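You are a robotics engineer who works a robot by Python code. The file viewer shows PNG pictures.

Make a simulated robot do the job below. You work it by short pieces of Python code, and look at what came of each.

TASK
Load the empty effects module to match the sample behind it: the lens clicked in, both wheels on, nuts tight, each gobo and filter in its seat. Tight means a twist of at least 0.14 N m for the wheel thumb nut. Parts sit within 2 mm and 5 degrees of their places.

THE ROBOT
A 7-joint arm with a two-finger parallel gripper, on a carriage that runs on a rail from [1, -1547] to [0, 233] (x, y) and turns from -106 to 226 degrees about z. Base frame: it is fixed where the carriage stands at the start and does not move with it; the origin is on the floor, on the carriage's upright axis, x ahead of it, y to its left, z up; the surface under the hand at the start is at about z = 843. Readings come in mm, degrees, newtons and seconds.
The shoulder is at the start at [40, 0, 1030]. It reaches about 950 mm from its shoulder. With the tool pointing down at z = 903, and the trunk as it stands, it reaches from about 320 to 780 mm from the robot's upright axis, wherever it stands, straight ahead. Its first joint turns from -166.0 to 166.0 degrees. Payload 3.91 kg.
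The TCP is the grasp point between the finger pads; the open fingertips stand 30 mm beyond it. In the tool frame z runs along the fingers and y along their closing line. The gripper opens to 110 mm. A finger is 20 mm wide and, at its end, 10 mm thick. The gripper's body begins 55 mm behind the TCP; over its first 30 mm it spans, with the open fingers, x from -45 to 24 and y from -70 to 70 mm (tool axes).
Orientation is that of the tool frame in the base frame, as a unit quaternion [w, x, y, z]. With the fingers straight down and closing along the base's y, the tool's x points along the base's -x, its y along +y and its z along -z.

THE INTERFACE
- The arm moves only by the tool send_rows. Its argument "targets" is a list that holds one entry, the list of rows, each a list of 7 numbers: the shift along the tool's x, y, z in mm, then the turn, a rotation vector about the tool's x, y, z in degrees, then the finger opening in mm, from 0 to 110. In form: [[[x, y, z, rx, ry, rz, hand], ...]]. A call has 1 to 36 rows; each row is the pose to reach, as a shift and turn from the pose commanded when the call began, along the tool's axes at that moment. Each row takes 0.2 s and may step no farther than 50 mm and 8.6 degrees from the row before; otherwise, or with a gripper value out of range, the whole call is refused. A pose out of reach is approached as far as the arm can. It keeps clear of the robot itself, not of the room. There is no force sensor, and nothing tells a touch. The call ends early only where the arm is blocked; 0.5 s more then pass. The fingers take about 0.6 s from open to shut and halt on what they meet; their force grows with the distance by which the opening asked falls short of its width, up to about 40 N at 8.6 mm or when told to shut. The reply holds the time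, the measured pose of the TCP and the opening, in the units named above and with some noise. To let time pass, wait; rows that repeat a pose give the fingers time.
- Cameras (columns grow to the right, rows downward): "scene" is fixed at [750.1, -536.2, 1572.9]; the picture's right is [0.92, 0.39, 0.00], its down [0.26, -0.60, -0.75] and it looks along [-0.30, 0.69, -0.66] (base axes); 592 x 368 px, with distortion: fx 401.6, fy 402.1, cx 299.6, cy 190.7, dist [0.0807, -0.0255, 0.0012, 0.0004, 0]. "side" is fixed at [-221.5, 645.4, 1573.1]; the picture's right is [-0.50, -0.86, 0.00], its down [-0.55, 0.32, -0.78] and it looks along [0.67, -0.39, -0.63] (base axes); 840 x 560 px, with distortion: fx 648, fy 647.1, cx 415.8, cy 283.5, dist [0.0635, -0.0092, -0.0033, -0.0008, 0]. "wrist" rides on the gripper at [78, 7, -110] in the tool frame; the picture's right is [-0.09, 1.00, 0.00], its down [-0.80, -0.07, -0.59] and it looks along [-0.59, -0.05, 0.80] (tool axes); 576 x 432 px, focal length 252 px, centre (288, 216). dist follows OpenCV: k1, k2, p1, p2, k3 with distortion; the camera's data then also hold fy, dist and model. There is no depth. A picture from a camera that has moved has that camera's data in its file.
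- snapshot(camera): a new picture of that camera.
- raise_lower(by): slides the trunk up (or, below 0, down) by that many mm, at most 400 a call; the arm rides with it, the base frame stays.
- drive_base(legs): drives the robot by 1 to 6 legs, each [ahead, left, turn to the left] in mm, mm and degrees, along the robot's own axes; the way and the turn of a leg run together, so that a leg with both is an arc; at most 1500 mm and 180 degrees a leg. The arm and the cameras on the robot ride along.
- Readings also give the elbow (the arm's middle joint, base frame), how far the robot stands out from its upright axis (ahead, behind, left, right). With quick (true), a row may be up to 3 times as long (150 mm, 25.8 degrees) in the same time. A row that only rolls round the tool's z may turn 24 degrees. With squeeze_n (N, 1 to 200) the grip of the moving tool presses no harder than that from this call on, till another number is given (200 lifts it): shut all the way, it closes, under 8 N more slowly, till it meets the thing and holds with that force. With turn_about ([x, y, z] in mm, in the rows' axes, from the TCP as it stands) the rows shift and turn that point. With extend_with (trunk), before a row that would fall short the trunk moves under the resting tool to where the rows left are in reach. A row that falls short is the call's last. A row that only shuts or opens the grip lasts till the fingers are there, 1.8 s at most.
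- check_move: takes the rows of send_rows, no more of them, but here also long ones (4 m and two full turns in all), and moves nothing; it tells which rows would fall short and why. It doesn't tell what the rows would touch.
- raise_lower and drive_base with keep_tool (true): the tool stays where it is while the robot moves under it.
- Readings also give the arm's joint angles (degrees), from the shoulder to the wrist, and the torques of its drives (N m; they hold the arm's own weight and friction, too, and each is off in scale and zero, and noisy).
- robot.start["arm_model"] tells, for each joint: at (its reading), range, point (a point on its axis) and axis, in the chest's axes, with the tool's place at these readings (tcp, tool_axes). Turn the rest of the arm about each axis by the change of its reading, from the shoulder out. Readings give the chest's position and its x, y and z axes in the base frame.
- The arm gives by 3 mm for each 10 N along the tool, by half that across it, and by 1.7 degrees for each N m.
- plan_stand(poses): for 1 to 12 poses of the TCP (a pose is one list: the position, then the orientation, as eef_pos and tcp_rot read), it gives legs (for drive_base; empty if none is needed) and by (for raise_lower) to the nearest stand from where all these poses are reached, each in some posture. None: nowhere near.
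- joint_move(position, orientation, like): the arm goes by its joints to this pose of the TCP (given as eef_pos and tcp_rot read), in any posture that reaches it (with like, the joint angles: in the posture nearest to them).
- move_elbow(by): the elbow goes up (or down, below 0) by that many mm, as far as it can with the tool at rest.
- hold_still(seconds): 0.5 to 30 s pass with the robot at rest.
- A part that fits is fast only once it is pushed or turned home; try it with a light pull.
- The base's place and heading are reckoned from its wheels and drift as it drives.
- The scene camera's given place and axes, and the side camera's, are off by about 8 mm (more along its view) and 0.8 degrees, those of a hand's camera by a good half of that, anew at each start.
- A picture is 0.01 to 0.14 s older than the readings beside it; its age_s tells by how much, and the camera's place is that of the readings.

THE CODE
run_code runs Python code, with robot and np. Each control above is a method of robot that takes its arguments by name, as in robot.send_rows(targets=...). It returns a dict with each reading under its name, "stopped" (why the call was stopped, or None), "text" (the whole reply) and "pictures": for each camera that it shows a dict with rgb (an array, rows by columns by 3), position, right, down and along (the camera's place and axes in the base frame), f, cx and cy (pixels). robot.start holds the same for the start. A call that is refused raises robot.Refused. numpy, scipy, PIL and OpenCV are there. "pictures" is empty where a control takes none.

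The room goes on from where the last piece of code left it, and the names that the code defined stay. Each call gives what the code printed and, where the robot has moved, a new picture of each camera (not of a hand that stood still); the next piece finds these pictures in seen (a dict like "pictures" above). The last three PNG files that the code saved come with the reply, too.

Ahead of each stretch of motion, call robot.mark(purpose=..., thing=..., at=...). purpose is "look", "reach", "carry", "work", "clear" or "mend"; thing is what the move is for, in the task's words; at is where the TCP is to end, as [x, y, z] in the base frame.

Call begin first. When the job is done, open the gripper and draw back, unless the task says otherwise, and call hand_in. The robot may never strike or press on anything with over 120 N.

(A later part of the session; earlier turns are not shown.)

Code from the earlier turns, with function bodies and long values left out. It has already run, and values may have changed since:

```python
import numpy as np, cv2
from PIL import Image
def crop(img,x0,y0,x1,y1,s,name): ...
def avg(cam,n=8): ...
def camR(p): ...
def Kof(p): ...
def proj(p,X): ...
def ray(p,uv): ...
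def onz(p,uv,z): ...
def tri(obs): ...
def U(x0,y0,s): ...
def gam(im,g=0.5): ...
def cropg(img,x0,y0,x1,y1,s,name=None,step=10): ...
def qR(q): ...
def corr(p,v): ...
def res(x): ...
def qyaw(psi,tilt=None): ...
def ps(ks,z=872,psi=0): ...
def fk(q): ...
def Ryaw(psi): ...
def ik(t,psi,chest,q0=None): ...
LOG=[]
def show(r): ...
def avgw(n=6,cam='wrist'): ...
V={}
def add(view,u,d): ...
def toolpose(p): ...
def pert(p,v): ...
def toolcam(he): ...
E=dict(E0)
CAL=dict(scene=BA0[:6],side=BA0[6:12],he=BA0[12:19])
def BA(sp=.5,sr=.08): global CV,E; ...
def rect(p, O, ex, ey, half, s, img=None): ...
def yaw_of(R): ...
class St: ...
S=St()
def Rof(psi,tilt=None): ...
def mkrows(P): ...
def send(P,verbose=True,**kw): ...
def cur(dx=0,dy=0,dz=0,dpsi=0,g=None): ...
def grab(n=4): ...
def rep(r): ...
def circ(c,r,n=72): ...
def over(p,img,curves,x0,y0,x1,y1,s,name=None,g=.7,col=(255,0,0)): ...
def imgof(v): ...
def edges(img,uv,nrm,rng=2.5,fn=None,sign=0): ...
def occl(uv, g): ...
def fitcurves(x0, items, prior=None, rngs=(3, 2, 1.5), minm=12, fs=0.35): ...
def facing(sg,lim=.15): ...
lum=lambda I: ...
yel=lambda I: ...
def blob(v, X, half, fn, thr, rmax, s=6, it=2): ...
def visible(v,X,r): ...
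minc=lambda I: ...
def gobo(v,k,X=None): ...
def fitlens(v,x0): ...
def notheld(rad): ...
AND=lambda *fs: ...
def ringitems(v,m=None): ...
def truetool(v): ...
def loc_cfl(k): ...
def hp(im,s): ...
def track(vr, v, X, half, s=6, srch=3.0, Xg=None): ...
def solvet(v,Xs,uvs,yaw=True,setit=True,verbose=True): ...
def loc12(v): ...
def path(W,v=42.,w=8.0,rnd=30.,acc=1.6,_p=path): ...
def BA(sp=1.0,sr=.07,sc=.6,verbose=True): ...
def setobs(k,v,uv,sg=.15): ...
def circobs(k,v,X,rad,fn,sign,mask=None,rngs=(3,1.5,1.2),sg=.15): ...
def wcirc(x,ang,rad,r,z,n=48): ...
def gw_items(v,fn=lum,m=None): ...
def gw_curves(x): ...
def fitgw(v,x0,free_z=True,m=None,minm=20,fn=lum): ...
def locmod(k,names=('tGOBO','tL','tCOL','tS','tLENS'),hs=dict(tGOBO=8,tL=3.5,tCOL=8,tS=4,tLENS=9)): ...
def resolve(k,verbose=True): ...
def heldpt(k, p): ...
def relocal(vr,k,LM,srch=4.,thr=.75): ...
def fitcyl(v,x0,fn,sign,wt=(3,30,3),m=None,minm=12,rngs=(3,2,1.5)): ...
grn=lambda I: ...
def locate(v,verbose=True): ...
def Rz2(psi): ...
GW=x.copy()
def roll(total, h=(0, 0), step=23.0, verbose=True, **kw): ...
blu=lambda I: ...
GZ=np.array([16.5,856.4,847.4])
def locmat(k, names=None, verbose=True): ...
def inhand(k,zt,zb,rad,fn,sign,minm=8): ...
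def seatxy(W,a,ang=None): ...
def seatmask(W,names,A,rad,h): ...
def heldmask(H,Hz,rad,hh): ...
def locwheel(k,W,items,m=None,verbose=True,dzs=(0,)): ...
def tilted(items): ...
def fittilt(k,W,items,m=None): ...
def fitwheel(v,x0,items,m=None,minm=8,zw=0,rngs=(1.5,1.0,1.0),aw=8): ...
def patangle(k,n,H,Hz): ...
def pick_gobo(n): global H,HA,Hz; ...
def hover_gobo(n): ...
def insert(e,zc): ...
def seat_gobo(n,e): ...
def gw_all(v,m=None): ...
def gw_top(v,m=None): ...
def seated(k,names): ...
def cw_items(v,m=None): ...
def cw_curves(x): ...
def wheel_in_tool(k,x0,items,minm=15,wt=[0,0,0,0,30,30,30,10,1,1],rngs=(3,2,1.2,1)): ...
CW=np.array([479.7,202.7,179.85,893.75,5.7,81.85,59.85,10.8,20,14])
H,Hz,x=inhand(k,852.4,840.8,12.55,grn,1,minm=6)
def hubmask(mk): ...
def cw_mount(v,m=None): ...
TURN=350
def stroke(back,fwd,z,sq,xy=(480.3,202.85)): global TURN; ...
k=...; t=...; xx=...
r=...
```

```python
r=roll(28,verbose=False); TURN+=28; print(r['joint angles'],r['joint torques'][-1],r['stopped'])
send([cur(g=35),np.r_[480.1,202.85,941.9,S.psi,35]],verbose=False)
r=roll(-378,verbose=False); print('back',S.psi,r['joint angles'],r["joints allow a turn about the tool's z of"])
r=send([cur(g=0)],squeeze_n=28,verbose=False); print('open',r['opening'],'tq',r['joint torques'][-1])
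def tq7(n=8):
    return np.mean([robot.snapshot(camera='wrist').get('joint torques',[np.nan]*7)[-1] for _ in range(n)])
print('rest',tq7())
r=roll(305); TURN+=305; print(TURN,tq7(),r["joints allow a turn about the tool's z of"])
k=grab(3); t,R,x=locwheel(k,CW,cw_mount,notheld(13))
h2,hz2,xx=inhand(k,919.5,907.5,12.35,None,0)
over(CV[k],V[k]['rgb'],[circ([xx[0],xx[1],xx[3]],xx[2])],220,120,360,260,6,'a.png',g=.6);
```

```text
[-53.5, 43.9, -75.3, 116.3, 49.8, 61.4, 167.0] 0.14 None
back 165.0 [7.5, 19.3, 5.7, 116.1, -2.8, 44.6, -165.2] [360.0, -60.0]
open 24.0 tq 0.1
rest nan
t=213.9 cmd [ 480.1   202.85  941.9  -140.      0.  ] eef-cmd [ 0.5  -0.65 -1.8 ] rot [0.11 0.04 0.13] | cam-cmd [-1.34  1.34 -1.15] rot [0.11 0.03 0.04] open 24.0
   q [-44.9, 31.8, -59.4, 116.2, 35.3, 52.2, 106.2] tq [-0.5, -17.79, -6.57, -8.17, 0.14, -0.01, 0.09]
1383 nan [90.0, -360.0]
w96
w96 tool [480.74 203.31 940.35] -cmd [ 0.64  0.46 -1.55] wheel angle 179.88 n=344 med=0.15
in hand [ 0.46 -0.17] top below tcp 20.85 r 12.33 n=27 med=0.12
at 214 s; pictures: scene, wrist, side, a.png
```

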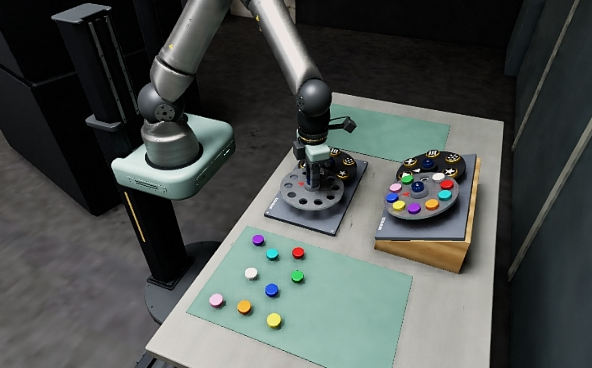

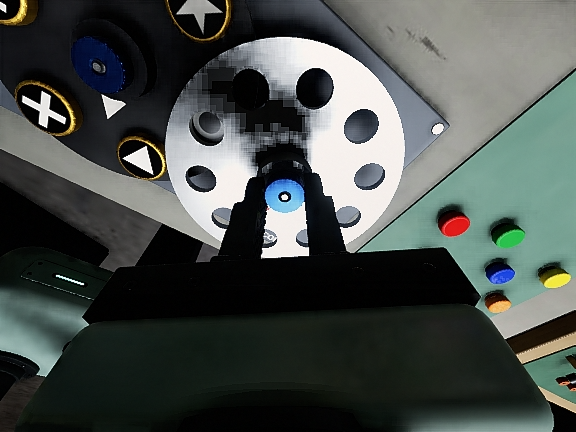

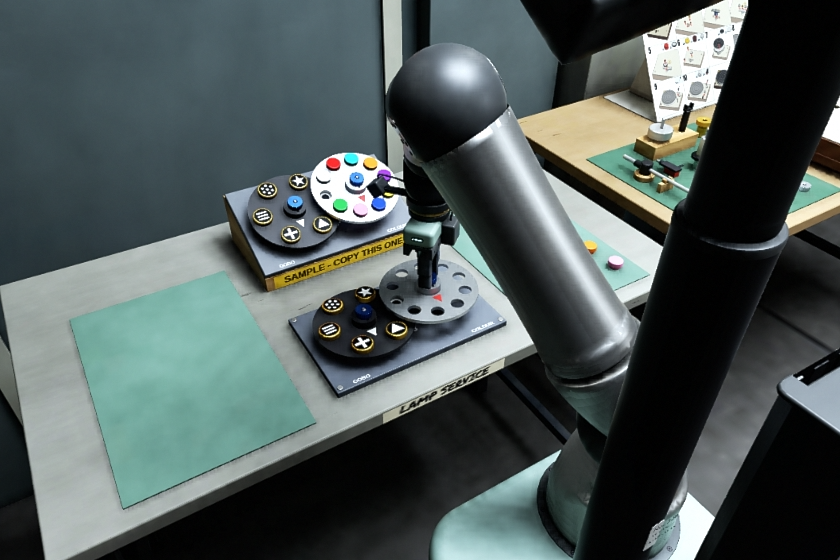

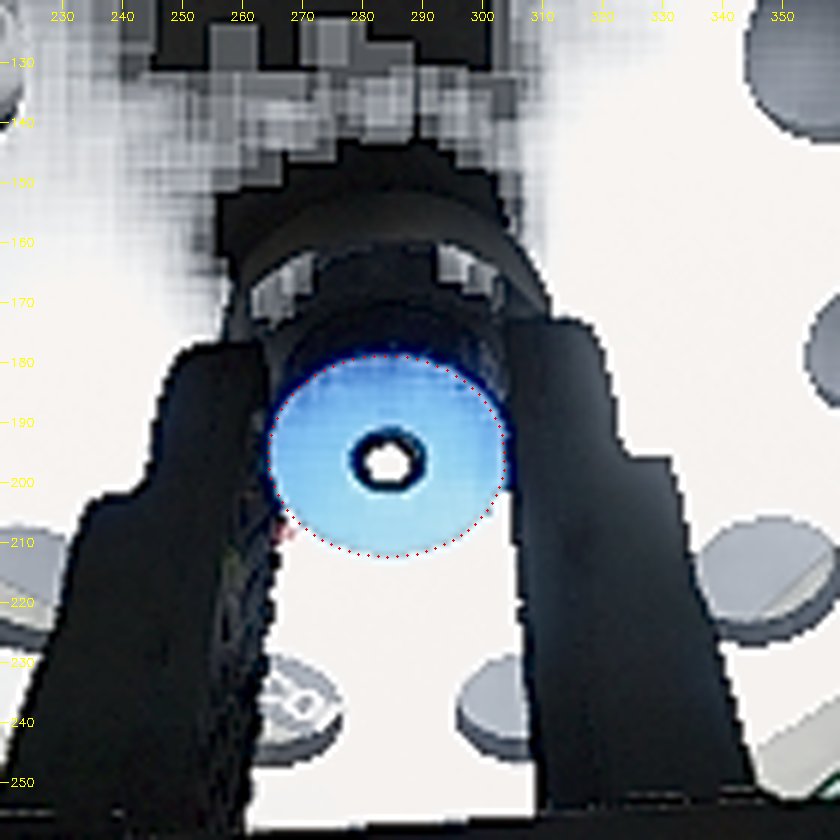

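```python
while S.psi>-215:
    r=roll(14,verbose=False); TURN+=14; print(TURN,S.psi,r['joint angles'][-1],r['joint torques'][-1],r['opening'],r['stopped'])
    if r['joint torques'][-1]>.19 or r['stopped']: break
k=grab(3); t,R,x=locwheel(k,CW,cw_mount,notheld(13)); print(yaw_of(R),S.psi)
```

```text
1397 -154.0 117.9 0.14 24.0 None
1411 -168.0 129.0 0.1 24.0 None
1425 -182.0 140.7 0.31 24.0 None
w97
w97 tool [480.84 203.02 940.34] -cmd [ 0.74  0.17 -1.56] wheel angle 179.82 n=352 med=0.17
178.25777040430506 -182.0
at 216 s; pictures: scene, wrist, side
```

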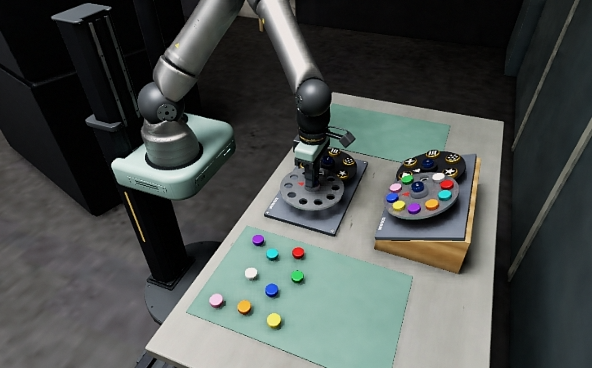

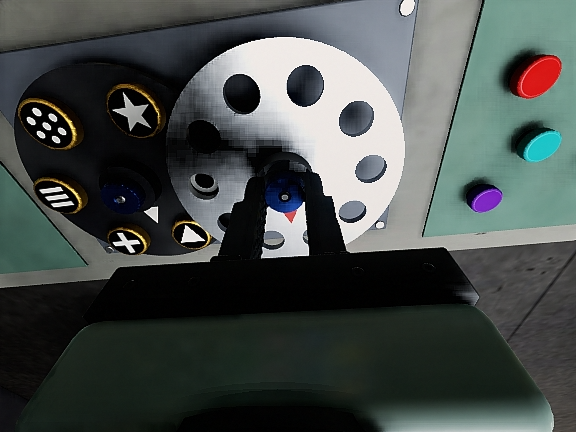

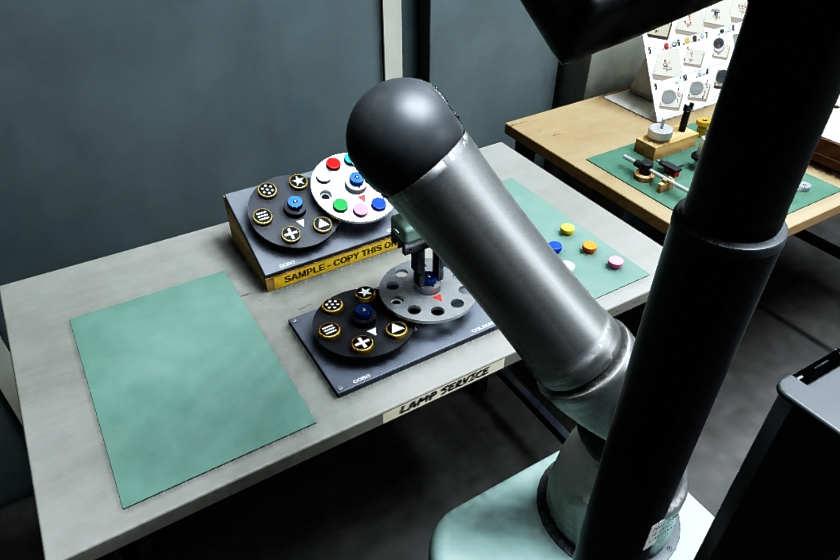

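```python
r=roll(8,verbose=False); TURN+=8; print(TURN,S.psi,r['joint angles'][-1],r['joint torques'][-1],r['opening'],r['stopped'])
k=grab(3); t,R,x=locwheel(k,CW,cw_mount,notheld(13)); print(yaw_of(R),S.psi)
a=cropg(gam(V['w97']['rgb'],.45),250,160,320,225,8,None); b=cropg(gam(V[k]['rgb'],.45),250,160,320,225,8,None)
Image.fromarray(np.hstack([a,b])).save('a.png')
```

```text
1433 -190.0 147.6 0.29 24.0 None
w98
w98 tool [480.59 202.97 940.53] -cmd [ 0.49  0.12 -1.37] wheel angle 179.81 n=360 med=0.17
170.31490988421206 -190.0
at 217 s; pictures: scene, wrist, side, a.png
```

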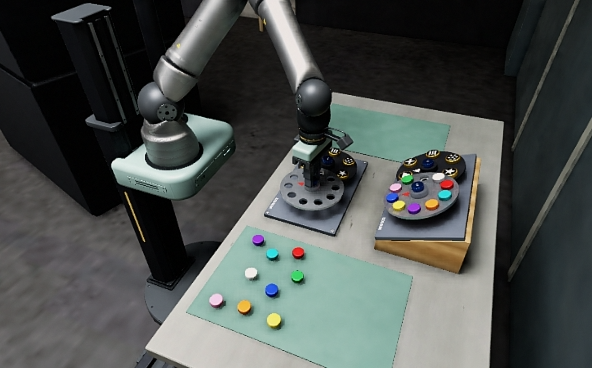

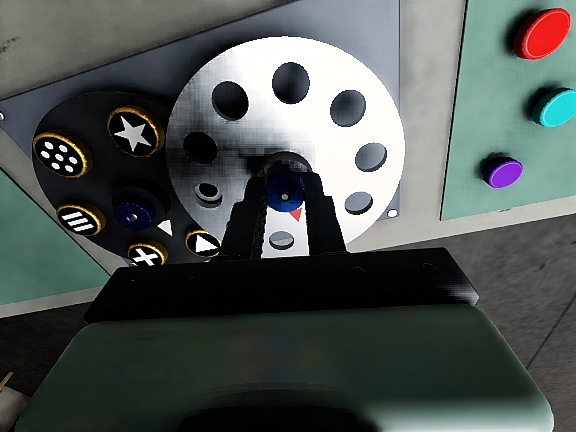

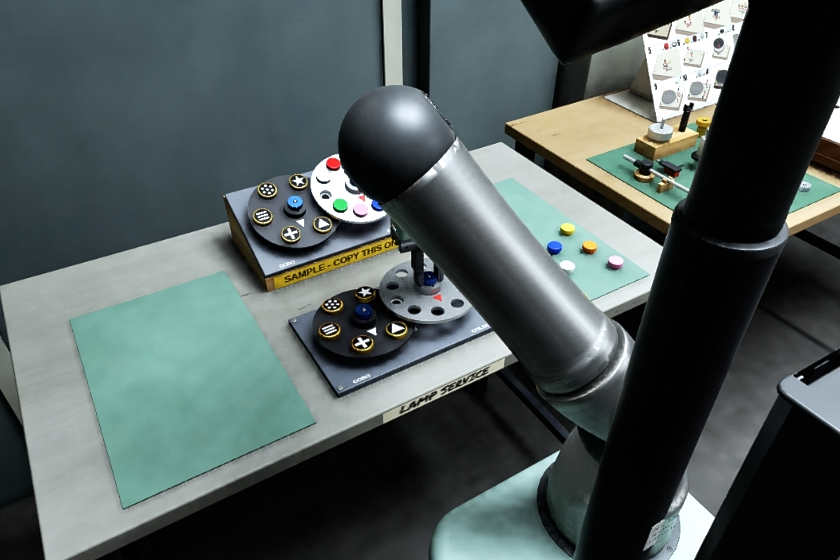

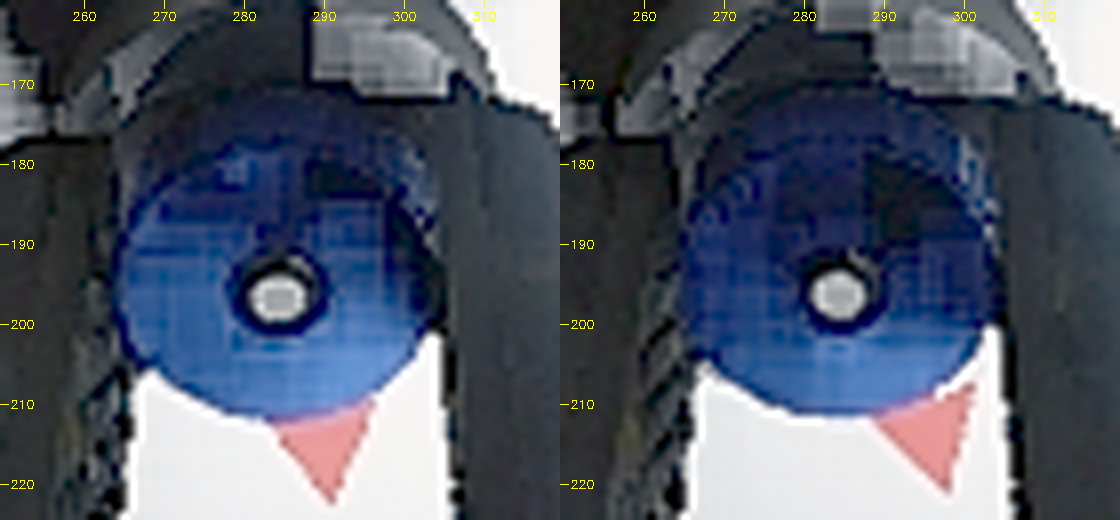

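```python
FIL=['red','blue','white','yellow','purple','green','orange','pink','cyan']
print(GZ)
ims=[]
for k in ['w91','w94','w96','w97']:
    cv=[]
    for n in FIL:
        cv+=[circ(E[n],13.3,36),circ(E[n]-[0,0,8],13.3,36)]
    box=(420,0,576,240) if k!='w96' else (420,140,576,380)
    ims.append(over(CV[k],V[k]['rgb'],cv,*box,3.5,None,g=.8))
Image.fromarray(np.hstack(ims[:2])).save('a.png'); Image.fromarray(np.hstack(ims[2:])).save('b.png')
for n in FIL:
    print(n,[k for k in V if k[0]=='w' and k in CV and visible(k,E[n],15)])
```

```text
[ 16.5 856.4 847.4]
red ['w0', 'w1', 'w80', 'w83', 'w84', 'w85', 'w86', 'w87', 'w93', 'w94', 'w95', 'w96', 'w97', 'w98']
blue ['w0']
white ['w0']
yellow ['w0']
purple ['w0', 'w1', 'w83', 'w84', 'w85', 'w86', 'w90', 'w91', 'w92', 'w93', 'w94', 'w95', 'w97', 'w98']
green ['w0', 'w1', 'w83', 'w84', 'w85', 'w86', 'w87']
orange ['w0']
pink ['w0']
cyan ['w0', 'w1', 'w83', 'w84', 'w85', 'w86', 'w93', 'w94', 'w95', 'w97']
at 217 s; pictures: a.png, b.png
```

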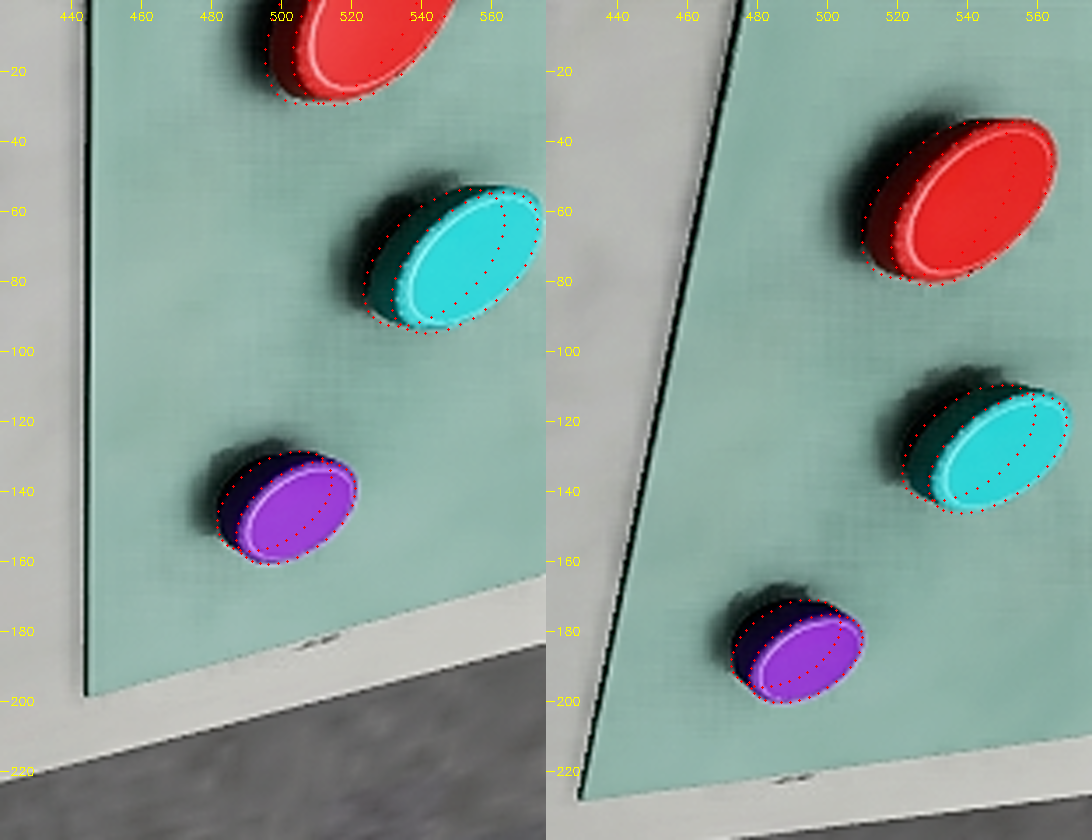

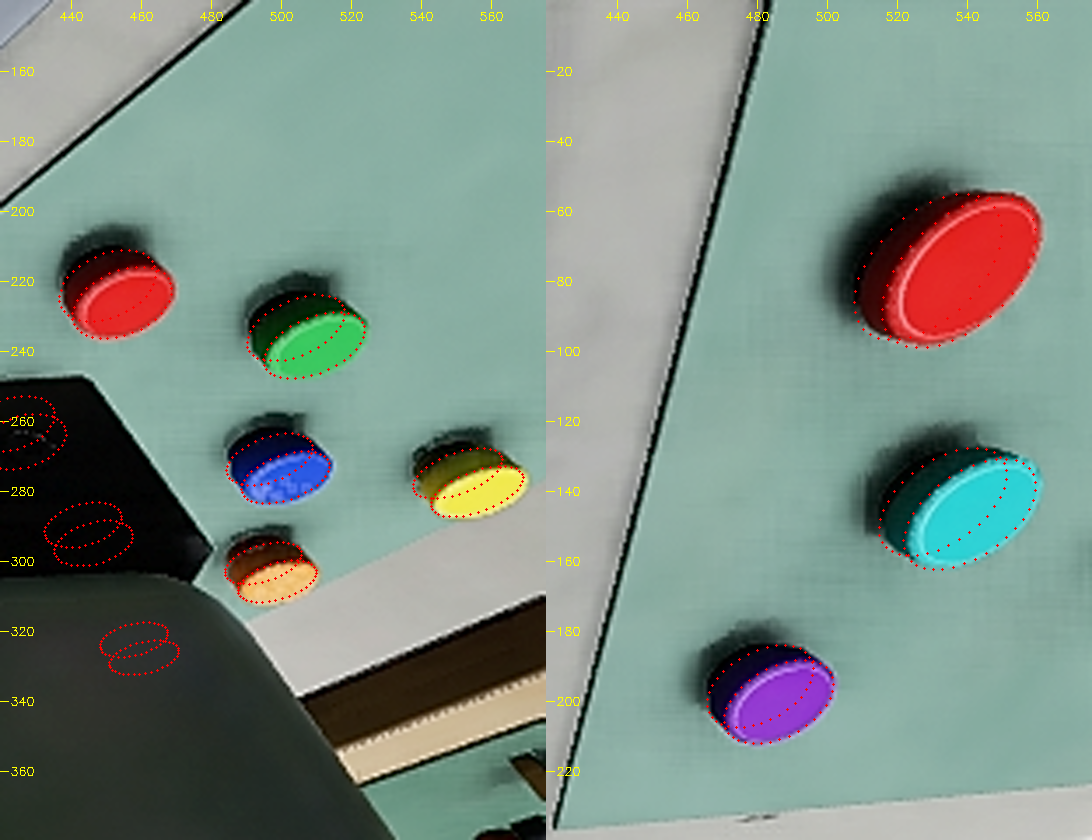

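```python
def fitmulti(vs,x0,wt=(1,1,1)):
    x0=np.array(x0,float); it=[]
    for v in vs:
        it+=[(v,lambda x:circ([x[0],x[1],x[3]],x[2]),facing(-1),None,0),(v,lambda x:circ([x[0],x[1],x[4]],x[2]),facing(1),None,0)]
    return fitcurves(x0,it,prior=lambda x:(x[2:]-x0[2:])*wt,minm=15,rngs=(2,1.5,1.2))
for n in FIL:
    vs=[k for k in ['w0','w1','w83','w84','w85','w86','w87','w90','w91','w92','w93','w94','w95','w96','w97','w98'] if k in CV and visible(k,E[n],15)]
    if n in('blue','yellow','orange','green'): vs.append('w96')
    x,i=fitmulti(vs,[*E[n][:2],13.1,855.5,847],(1,1,1) if len(vs)>3 else (10,10,3)); print(n,x,x[:2]-E[n][:2],i,len(vs))
k='w83'; over(CV[k],V[k]['rgb'],[circ(E[n],13.1,36) for n in FIL],300,0,576,270,4,'a.png',g=.6);
print(V[k]['cmd'])
# the sample again, to check the order of colours
p=robot.snapshot(camera='side')['pictures']['side']; q=robot.snapshot(camera='scene')['pictures']['scene']
Image.fromarray(np.hstack([cropg(p['rgb'],235,135,415,265,4),cropg(q['rgb'],370,135,490,239,5)])).save('b.png')
```

```text
red [516.37  19.9   13.33 855.51 847.95] [ 0.57 -0.61] n=759 med=0.14 13
blue [503.29 -92.87  13.25 855.5  846.98] [ 0.75 -0.25] n=62 med=0.12 2
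white [444.07 -71.94  13.1  855.5  847.01] [ 0.63 -0.64] n=41 med=0.13 1
yellow [ 537.59 -154.7    13.12  855.51  846.94] [ 1.13 -1.2 ] n=56 med=0.15 2
purple [413.97  21.26  13.31 855.75 848.06] [0.35 0.13] n=744 med=0.18 14
green [540.39 -42.49  11.8  856.27 842.03] [ 1.27 -1.48] n=432 med=0.19 8
orange [ 469.86 -149.31   13.09  855.5   845.87] [ 0.69 -0.61] n=65 med=0.06 2
pink [ 409.29 -156.81   13.11  855.51  846.94] [ 0.37 -0.6 ] n=65 med=0.15 1
cyan [463.13  -5.7   13.01 856.18 847.83] [ 0.42 -0.51] n=591 med=0.16 10
[481.13 203.5  965.    -0.25   0.  ]
at 217 s; pictures: a.png, b.png
```

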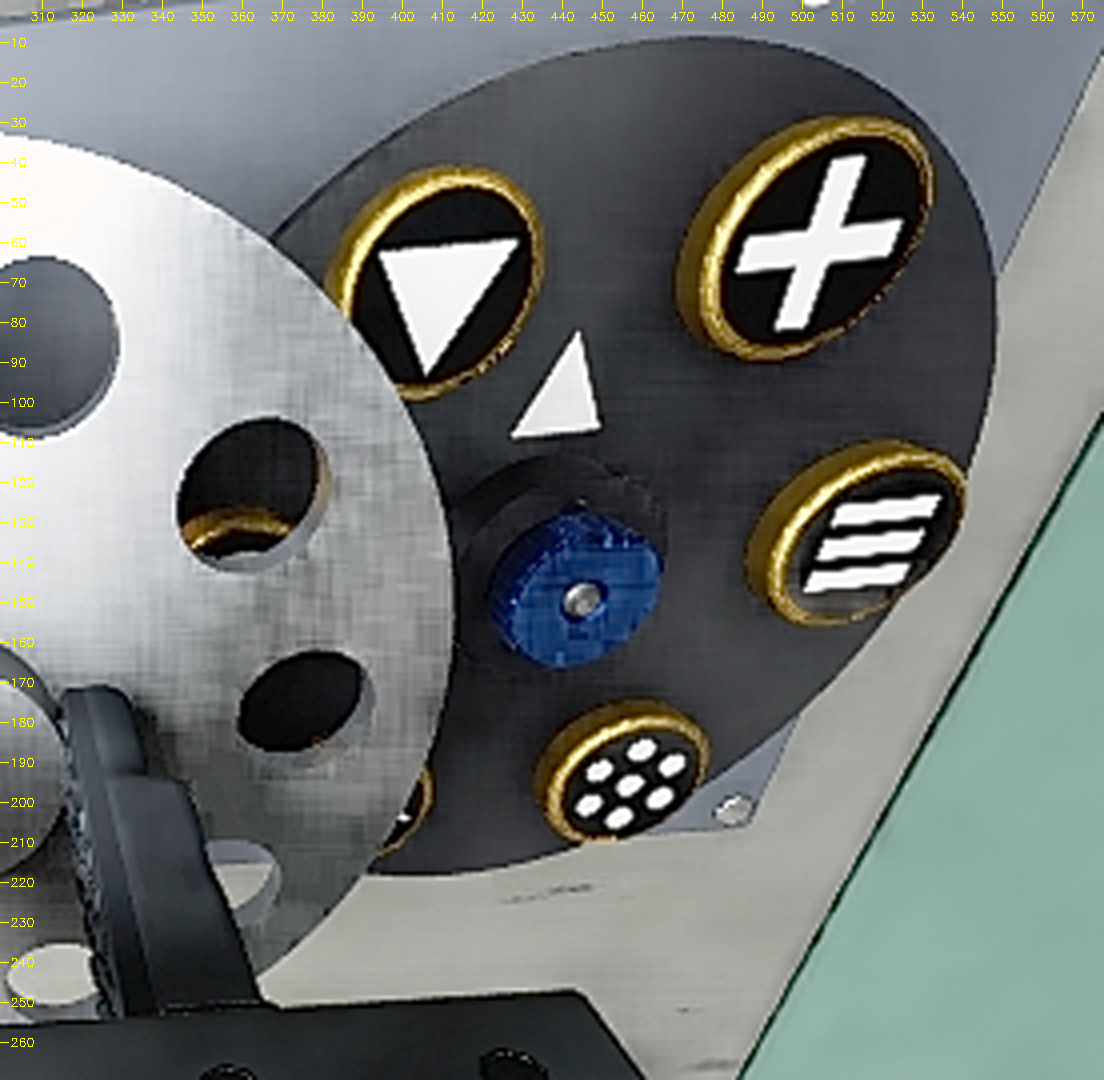

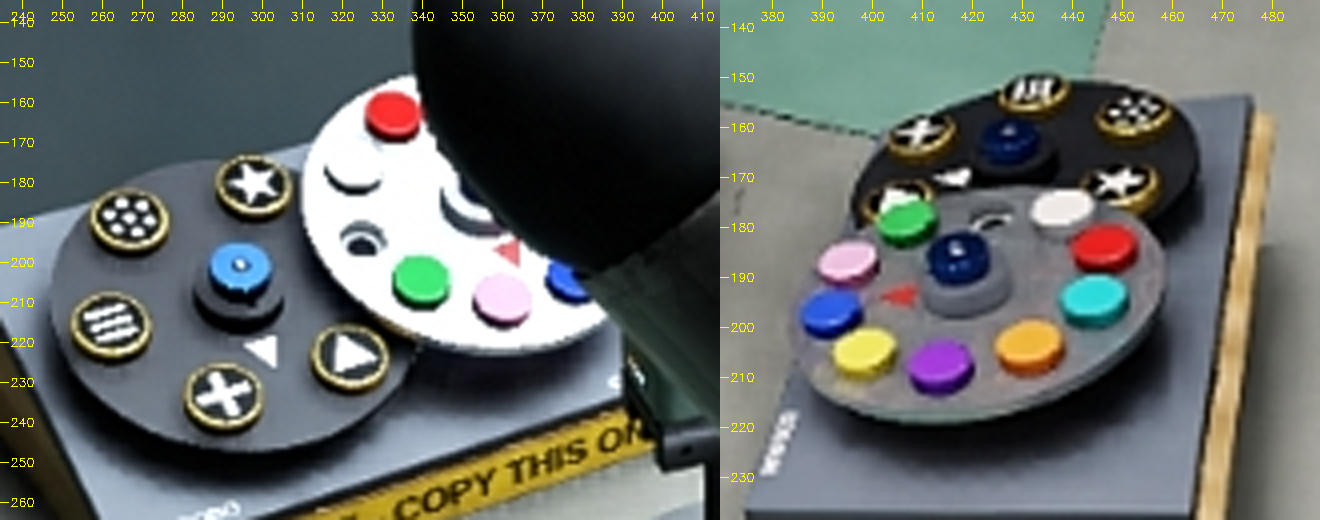

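```python
for n,p in dict(red=(516.3,19.9),blue=(503.2,-93.0),white=(444.0,-71.9),yellow=(537.4,-154.5),purple=(414.0,21.2),green=(539.8,-41.6),orange=(469.8,-149.3),pink=(409.3,-156.8),cyan=(463.15,-5.7)).items(): E[n]=np.array([*p,855.6])
FZ=[13.2,855.6,847.8]
FA=dict(red=18,white=54,green=126,pink=162,blue=-162,yellow=-126,purple=-90,orange=-54,cyan=-18)
FP=dict(red=-72,blue=-72,white=-36,yellow=-36,purple=0,green=36,orange=36,pink=72,cyan=72)
FMAT=list(FIL); FDONE=[]
def locfil(k,verbose=True,skip=()):
    CV[k]=corr(V[k],CAL['he']); t,R=truetool(k); CV[k]['position']=CV[k]['position']+.7*(V[k]['cmd'][:3]+[.1,-.1,-.9]-t)
    for rngs in [(3,2,1.2),(1.5,1.2)]:
        Xs=[];uv=[]
        for n in FMAT:
            if n in skip: continue
            c=proj(CV[k],circ(E[n],13,24)); 
            if ((circ(E[n],13,24)-CV[k]['position'])@CV[k]['along']<30).any() or ((c<3)|(c>[572,428])).any() or occl(c,V[k]['r']['opening']).mean()>.25: continue
            x,i=fitcyl(k,[*E[n][:2],*FZ],None,0,wt=(3,30,3),rngs=rngs,minm=10); Xs.append(E[n]); uv.append(proj(CV[k],[x[0],x[1],FZ[1]])[0])
        if len(Xs)<2: return truetool(k)
        t,R=solvet(k,Xs,uv,verbose=verbose and len(rngs)==2)
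    return t,R
def above_filter(n,bias=(0,0),z0=968):
    P0=E[n]; psi=FP[n]; tg=P0[:2]-bias
    robot.mark(purpose='reach',thing=n+' filter',at=[*P0[:2],879])
    send(path([[S.t[0],S.t[1],z0,S.psi,S.g],[*tg,955,psi,44],[*tg,892,psi,44]],rnd=35,acc=2.2),verbose=False)
    k=grab(3); t,R=locfil(k); x,i=fitcyl(k,[*P0[:2],*FZ],None,0,wt=(3,30,3),rngs=(2.5,1.5,1.2),minm=10)
    e=x[:2]-heldpt(k,[0,0,-38])[:2]; print(n,x,i,'err',e,'in tool',Rz2(-psi)@e, S.r['joint angles'])
    return k,e,t,over(CV[k],V[k]['rgb'],[circ(E[m],13.2,36) for m in FMAT],0,0,576,300,2,None,g=.7)
robot.mark(purpose='clear',thing='wheel thumb nut',at=[480,202.8,968])
send([cur(g=44)],verbose=False)
k,e,t,im=above_filter('red',z0=985); Image.fromarray(im).save('a.png')
```

```text
w99
w99 tool [516.13  21.98 891.04] -cmd [-0.17  2.08 -0.96] yaw -71.90 rms px 0.07 n 2
red [516.29  19.98  13.29 855.6  847.81] n=59 med=0.11 err [ 0.09 -2.06] in tool [ 1.98 -0.55] [-4.3, 38.5, -36.6, 102.7, 29.6, 48.8, 25.6]
at 223 s; pictures: scene, wrist, side, a.png
```

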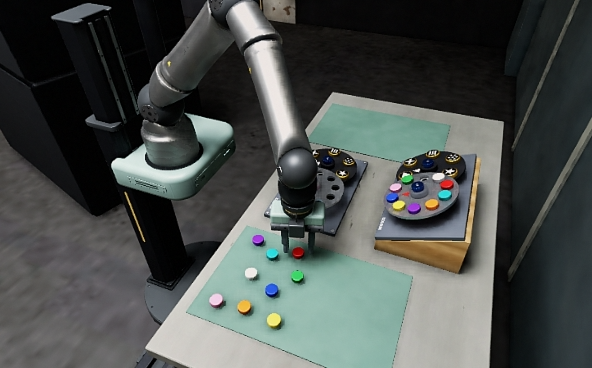

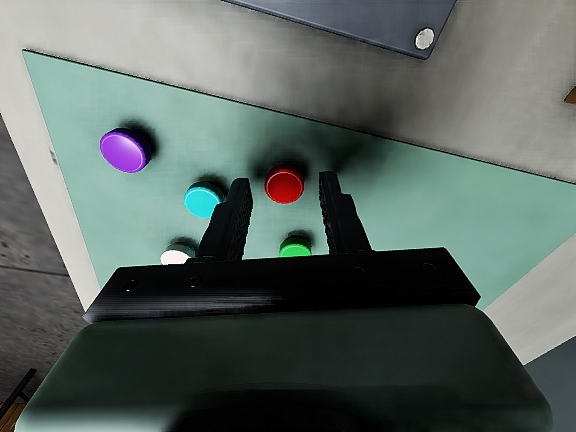

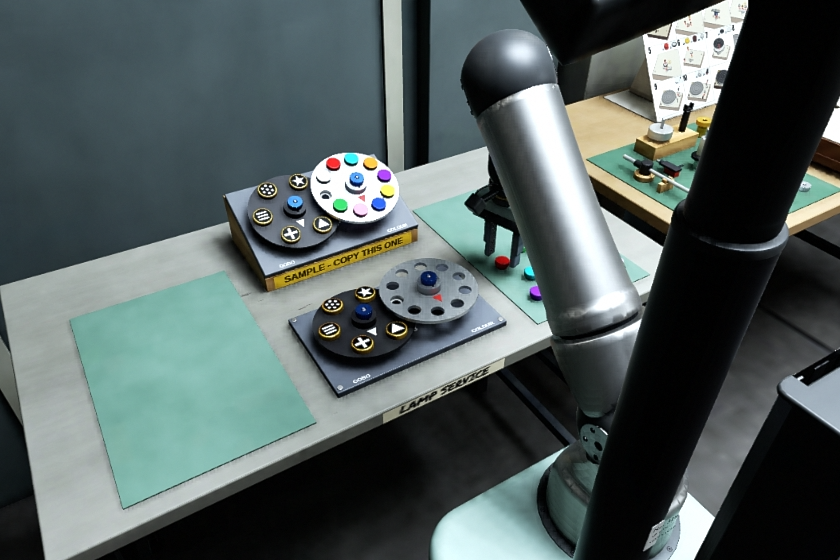

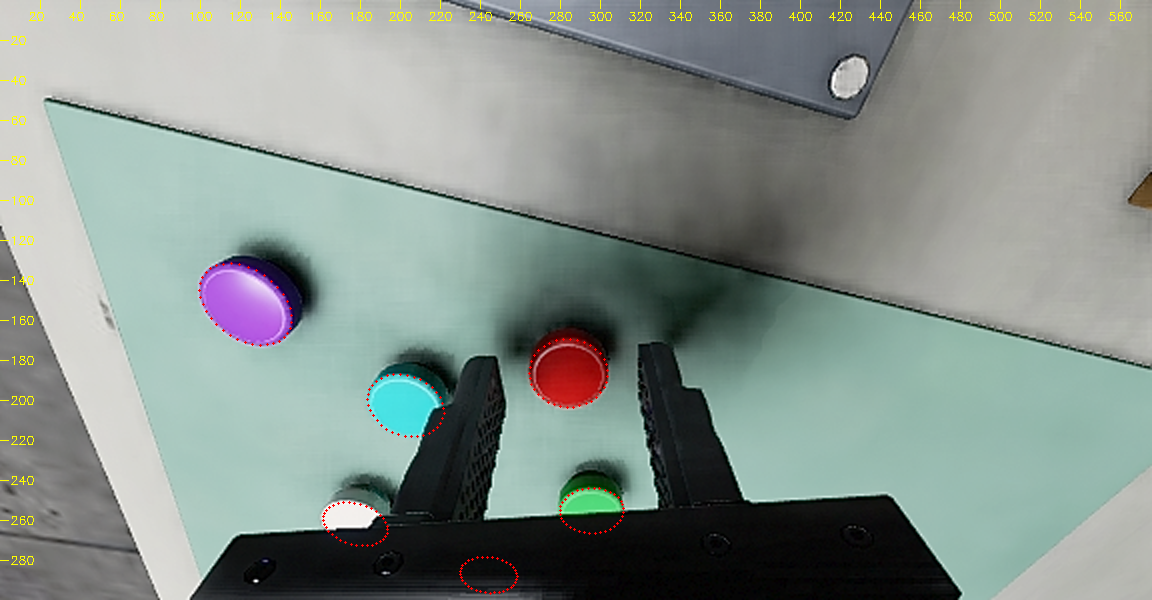

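```python
def grip_filter(n,e,zc=879.5):
    global H,Hz
    D=zc-S.t[2]; dx,dy=.8*e
    send([cur(.7*dx,.7*dy,.3*D),cur(dx,dy,.75*D),cur(dx,dy,D)],verbose=False)
    r=send([cur(g=0)],squeeze_n=20,verbose=False); k=grab(3); FMAT.remove(n); t,R=locfil(k)
    print('opening',r['opening'],'tool-cmd',t-S.t)
    if abs(t[2]-S.t[2]+.9)>.9: CV[k]['position']=CV[k]['position']+[0,0,S.t[2]-.9-t[2]]
    H,Hz,x=inhand(k,FZ[1],FZ[2],FZ[0],None,0)
    return k,over(CV[k],V[k]['rgb'],[circ([x[0],x[1],x[3]],x[2],36),circ([x[0],x[1],x[4]],x[2],36)],240,150,330,240,6,None,g=.6)
k,im=grip_filter('red',e); Image.fromarray(im).save('a.png')
```

```text
w100
w100 tool [515.51  19.03 878.5 ] -cmd [-0.86  0.77 -1.  ] yaw -71.97 rms px 0.03 n 2
opening 25.6 tool-cmd [-0.86  0.77 -1.  ]
in hand [-0.51  0.11] top below tcp 22.90 r 13.28 n=43 med=0.11
at 225 s; pictures: scene, wrist, side, a.png
```

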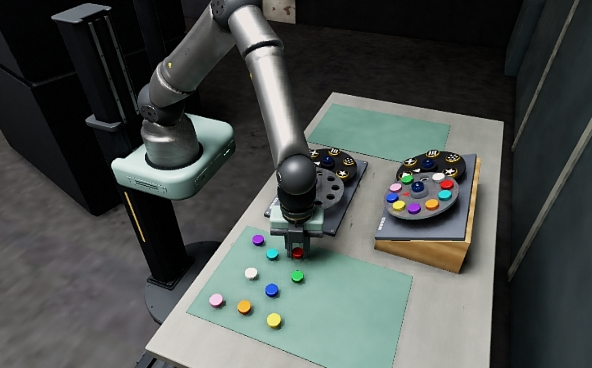

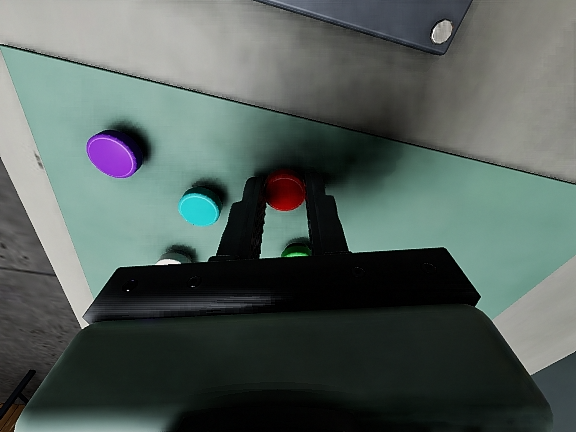

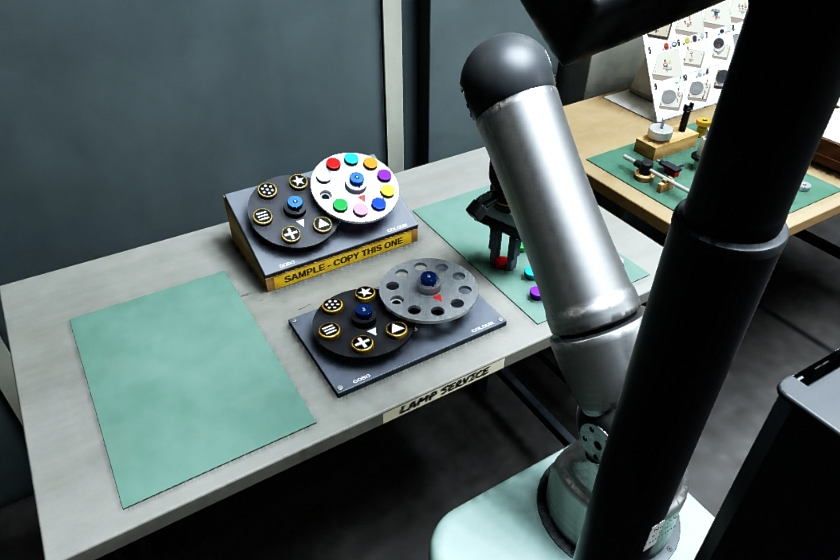

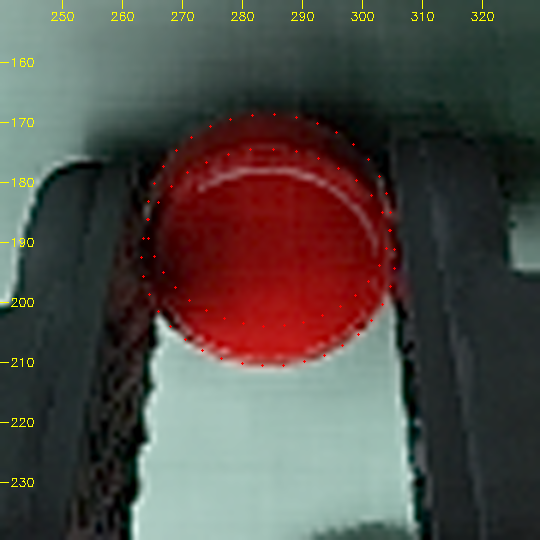

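```python
FB=np.array([-0.3,0.2])
def fmask(): return AND(heldmask(H,Hz,13.5,16),seatmask(CW,FDONE,FA,13.6,8.5))
def hover_filter(n,z0=955,z1=966):
    psi=FP[n]; tg=seatxy(CW,FA[n])-Rz2(psi)@H-FB; zs=CW[3]+8+Hz
    robot.mark(purpose='carry',thing=n+' filter',at=[*tg,zs])
    send(path([[S.t[0],S.t[1],z0,S.psi,0],[*tg,z1,psi,0],[*tg,zs+13.8,psi,0]],rnd=35,acc=2.2),verbose=False); k=grab(3)
    t,R,x=locwheel(k,CW,cw_mount,fmask())
    h2,_,xx=inhand(k,t[2]-Hz,t[2]-Hz-7.8,FZ[0],None,0)
    e=seatxy(CW,FA[n])-heldpt(k,[*H,-Hz-16])[:2]; print('err',e,'open',S.r['opening'])
    return k,e,h2,over(CV[k],V[k]['rgb'],cw_curves(CW)+[circ([xx[0],xx[1],xx[3]],xx[2],36)],80,0,500,270,2.5,None,g=.8)
k,e,h2,im=hover_filter('red'); Image.fromarray(im).save('a.png')
```

```text
w101
w101 tool [536.42 221.2  938.09] -cmd [-0.59  0.87 -0.36] wheel angle 179.84 n=326 med=0.14
in hand [-0.58  0.01] top below tcp 22.90 r 13.36 n=41 med=0.12
err [ 0.2  -0.64] open 25.6
at 227 s; pictures: scene, wrist, side, a.png
```

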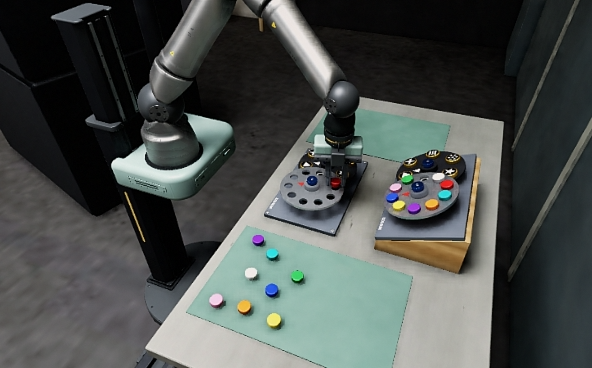

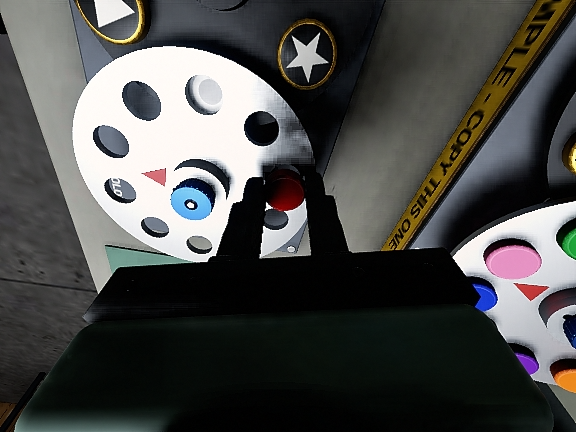

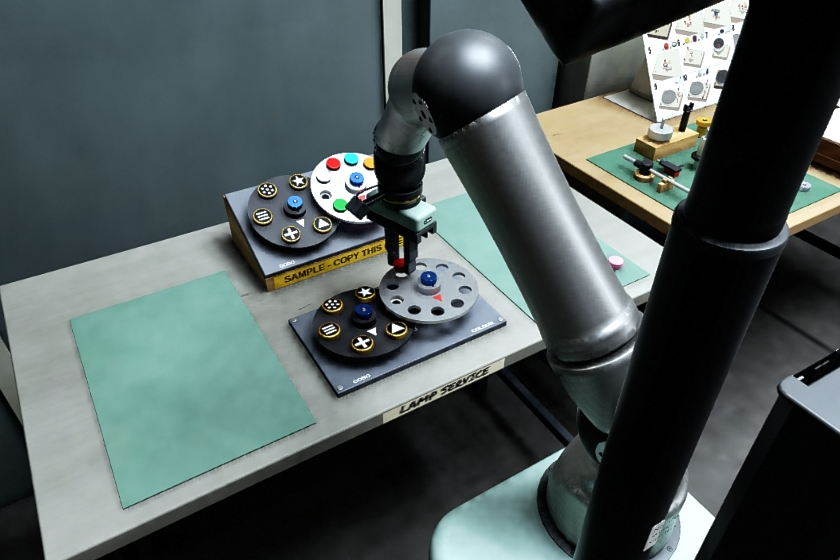

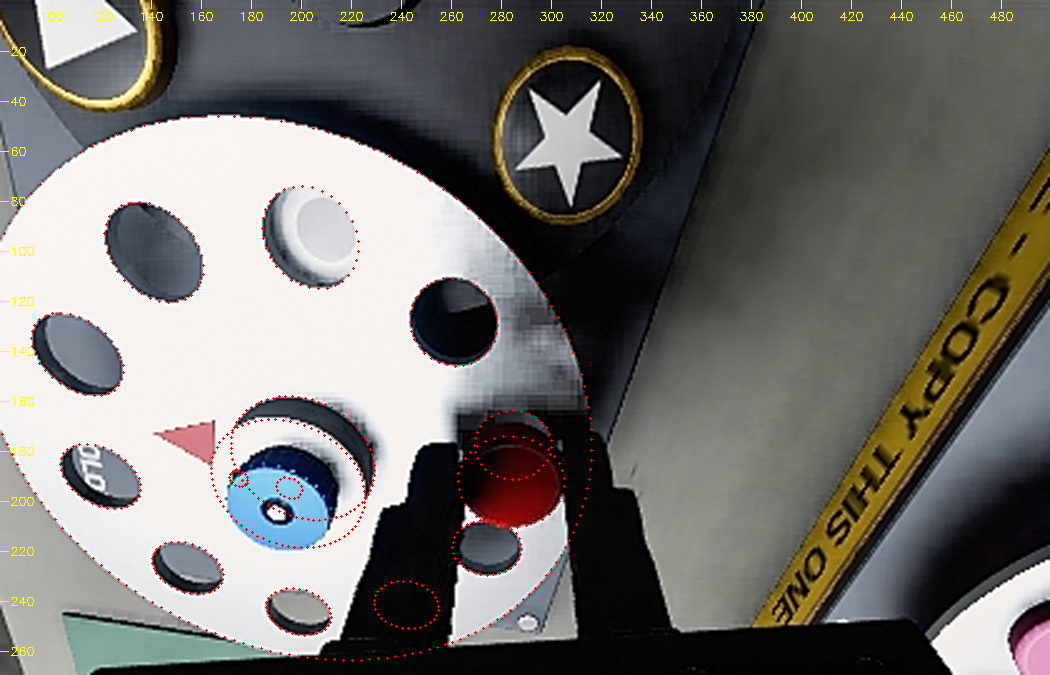

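```python
def tri2(pa,ua,pb,ub):
    A=np.zeros((3,3));b=np.zeros(3)
    for p,u in((pa,ua),(pb,ub)):
        d=ray(p,np.array([u],float))[0]; d/=np.linalg.norm(d); M=np.eye(3)-np.outer(d,d); A+=M; b+=M@p['position']
    return np.linalg.solve(A,b)
print('sample pink',tri2(CV[k],(513,258),seen['scene'],(395,187)),'nut',tri2(seen['side'],(356,180),seen['scene'],(417,186)))
def seat_filter(n,e,extra=0.):
    insert(.85*e,CW[3]+8+Hz+0.1+extra); k=grab(3)
    t,R,x=locwheel(k,CW,cw_mount,fmask())
    h2,_,xx=inhand(k,t[2]-Hz,t[2]-Hz-7.8,FZ[0],None,0)
    hgt=t[2]-Hz-CW[3]; print('top above wheel %.2f'%hgt,'err',seatxy(CW,FA[n])-heldpt(k,[*H,-Hz-10])[:2])
    return k,hgt,h2,over(CV[k],V[k]['rgb'],cw_curves(CW)+[circ([xx[0],xx[1],xx[3]],xx[2],36)],220,130,350,250,6,None,g=.55)
k,hgt,h2,im=seat_filter('red',e); Image.fromarray(im).save('a.png')
```

```text
sample pink [671.87 227.65 947.27] nut [721.19 219.12 974.88]
t=228.5 cmd [537.19 219.78 924.75 -72.     0.  ] eef-cmd [-0.69  1.12  1.25] rot [0.   0.   0.07] | cam-cmd [-0.36 -1.05  2.11] rot [ 0.05 -0.09 -0.01] open 25.6
   q [-28.7, 32.6, -37.7, 105.8, 25.3, 50.3, 50.8] tq [0.46, -17.27, -3.63, -7.04, 0.01, -0.05, 0.02]
w102
w102 tool [536.75 220.38 925.87] -cmd [-0.45  0.59  1.13] wheel angle 179.78 n=310 med=0.13
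in hand [-0.58  0.18] top below tcp 22.90 r 13.25 n=41 med=0.10
top above wheel 9.23 err [-0.08  0.12]
at 229 s; pictures: scene, wrist, side, a.png
```

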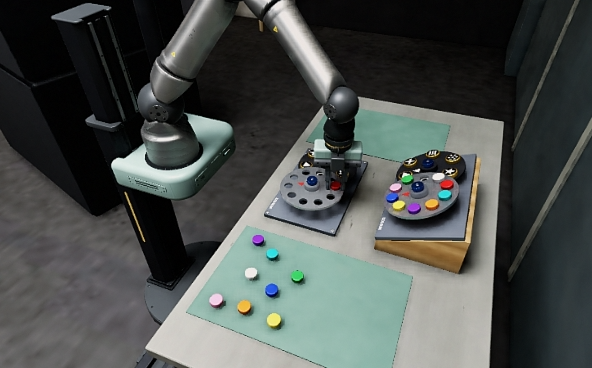

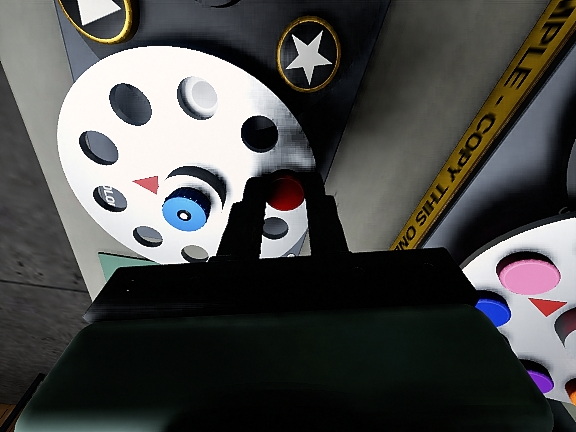

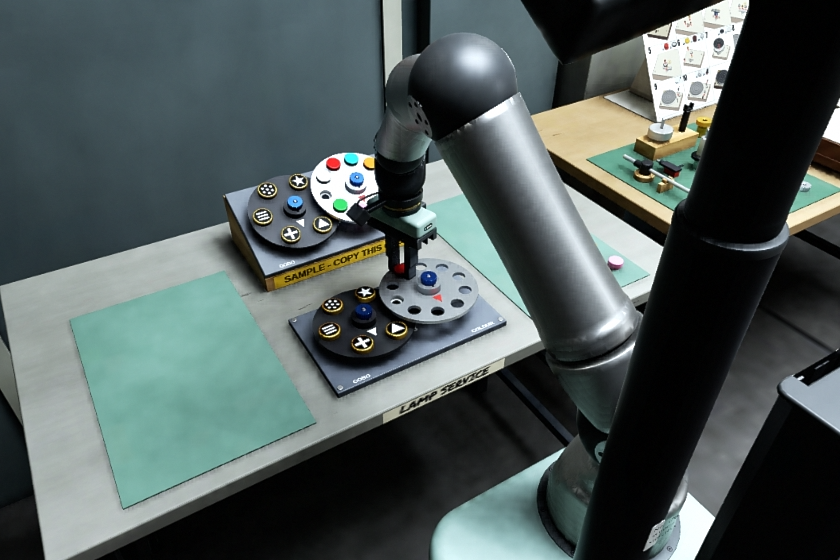

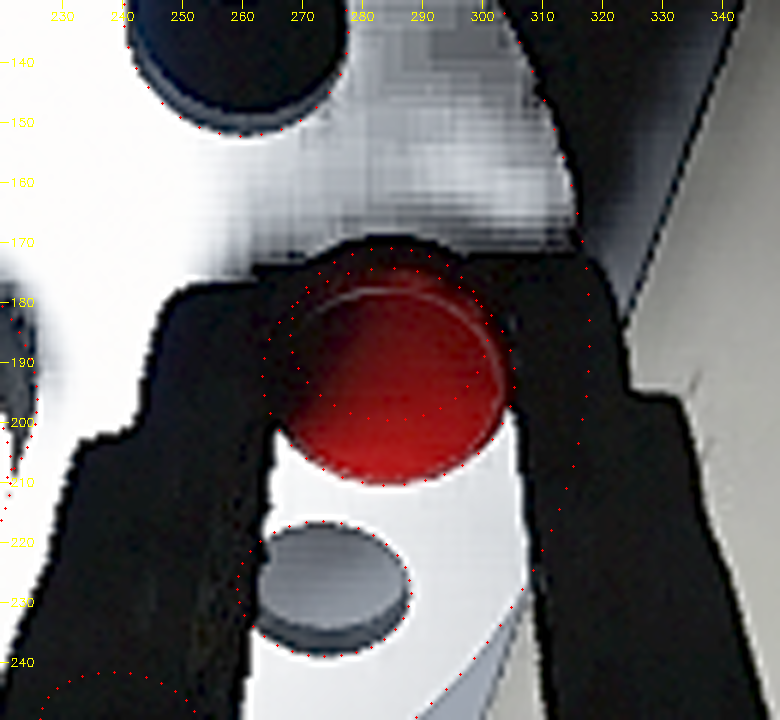

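```python
print(GW)
a=cropg(gam(V['w101']['rgb'],1.0),440,190,576,400,4); b=cropg(gam(V['w102']['rgb'],1.0),440,200,576,410,4)
Image.fromarray(np.hstack([a,b])).save('a.png')
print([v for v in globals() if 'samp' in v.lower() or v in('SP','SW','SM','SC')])
for n in ['purple','red']:
    for kk in ['w99']:
        x,i=fitcyl(kk,[*E[n][:2],13.2,855.6,847],None,0,wt=(1,30,.3),rngs=(2,1.5,1.2),minm=8); print(n,kk,x,i)
Image.fromarray(np.hstack([cropg(gam(V['w99']['rgb'],.45),90,115,165,185,8),cropg(gam(V['w100']['rgb'],.45),80,120,155,190,8)])).save('b.png')
```

```text
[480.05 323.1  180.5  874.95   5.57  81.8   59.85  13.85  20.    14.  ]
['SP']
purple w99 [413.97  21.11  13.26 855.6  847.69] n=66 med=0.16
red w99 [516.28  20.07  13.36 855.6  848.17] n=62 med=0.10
at 229 s; pictures: a.png, b.png
```

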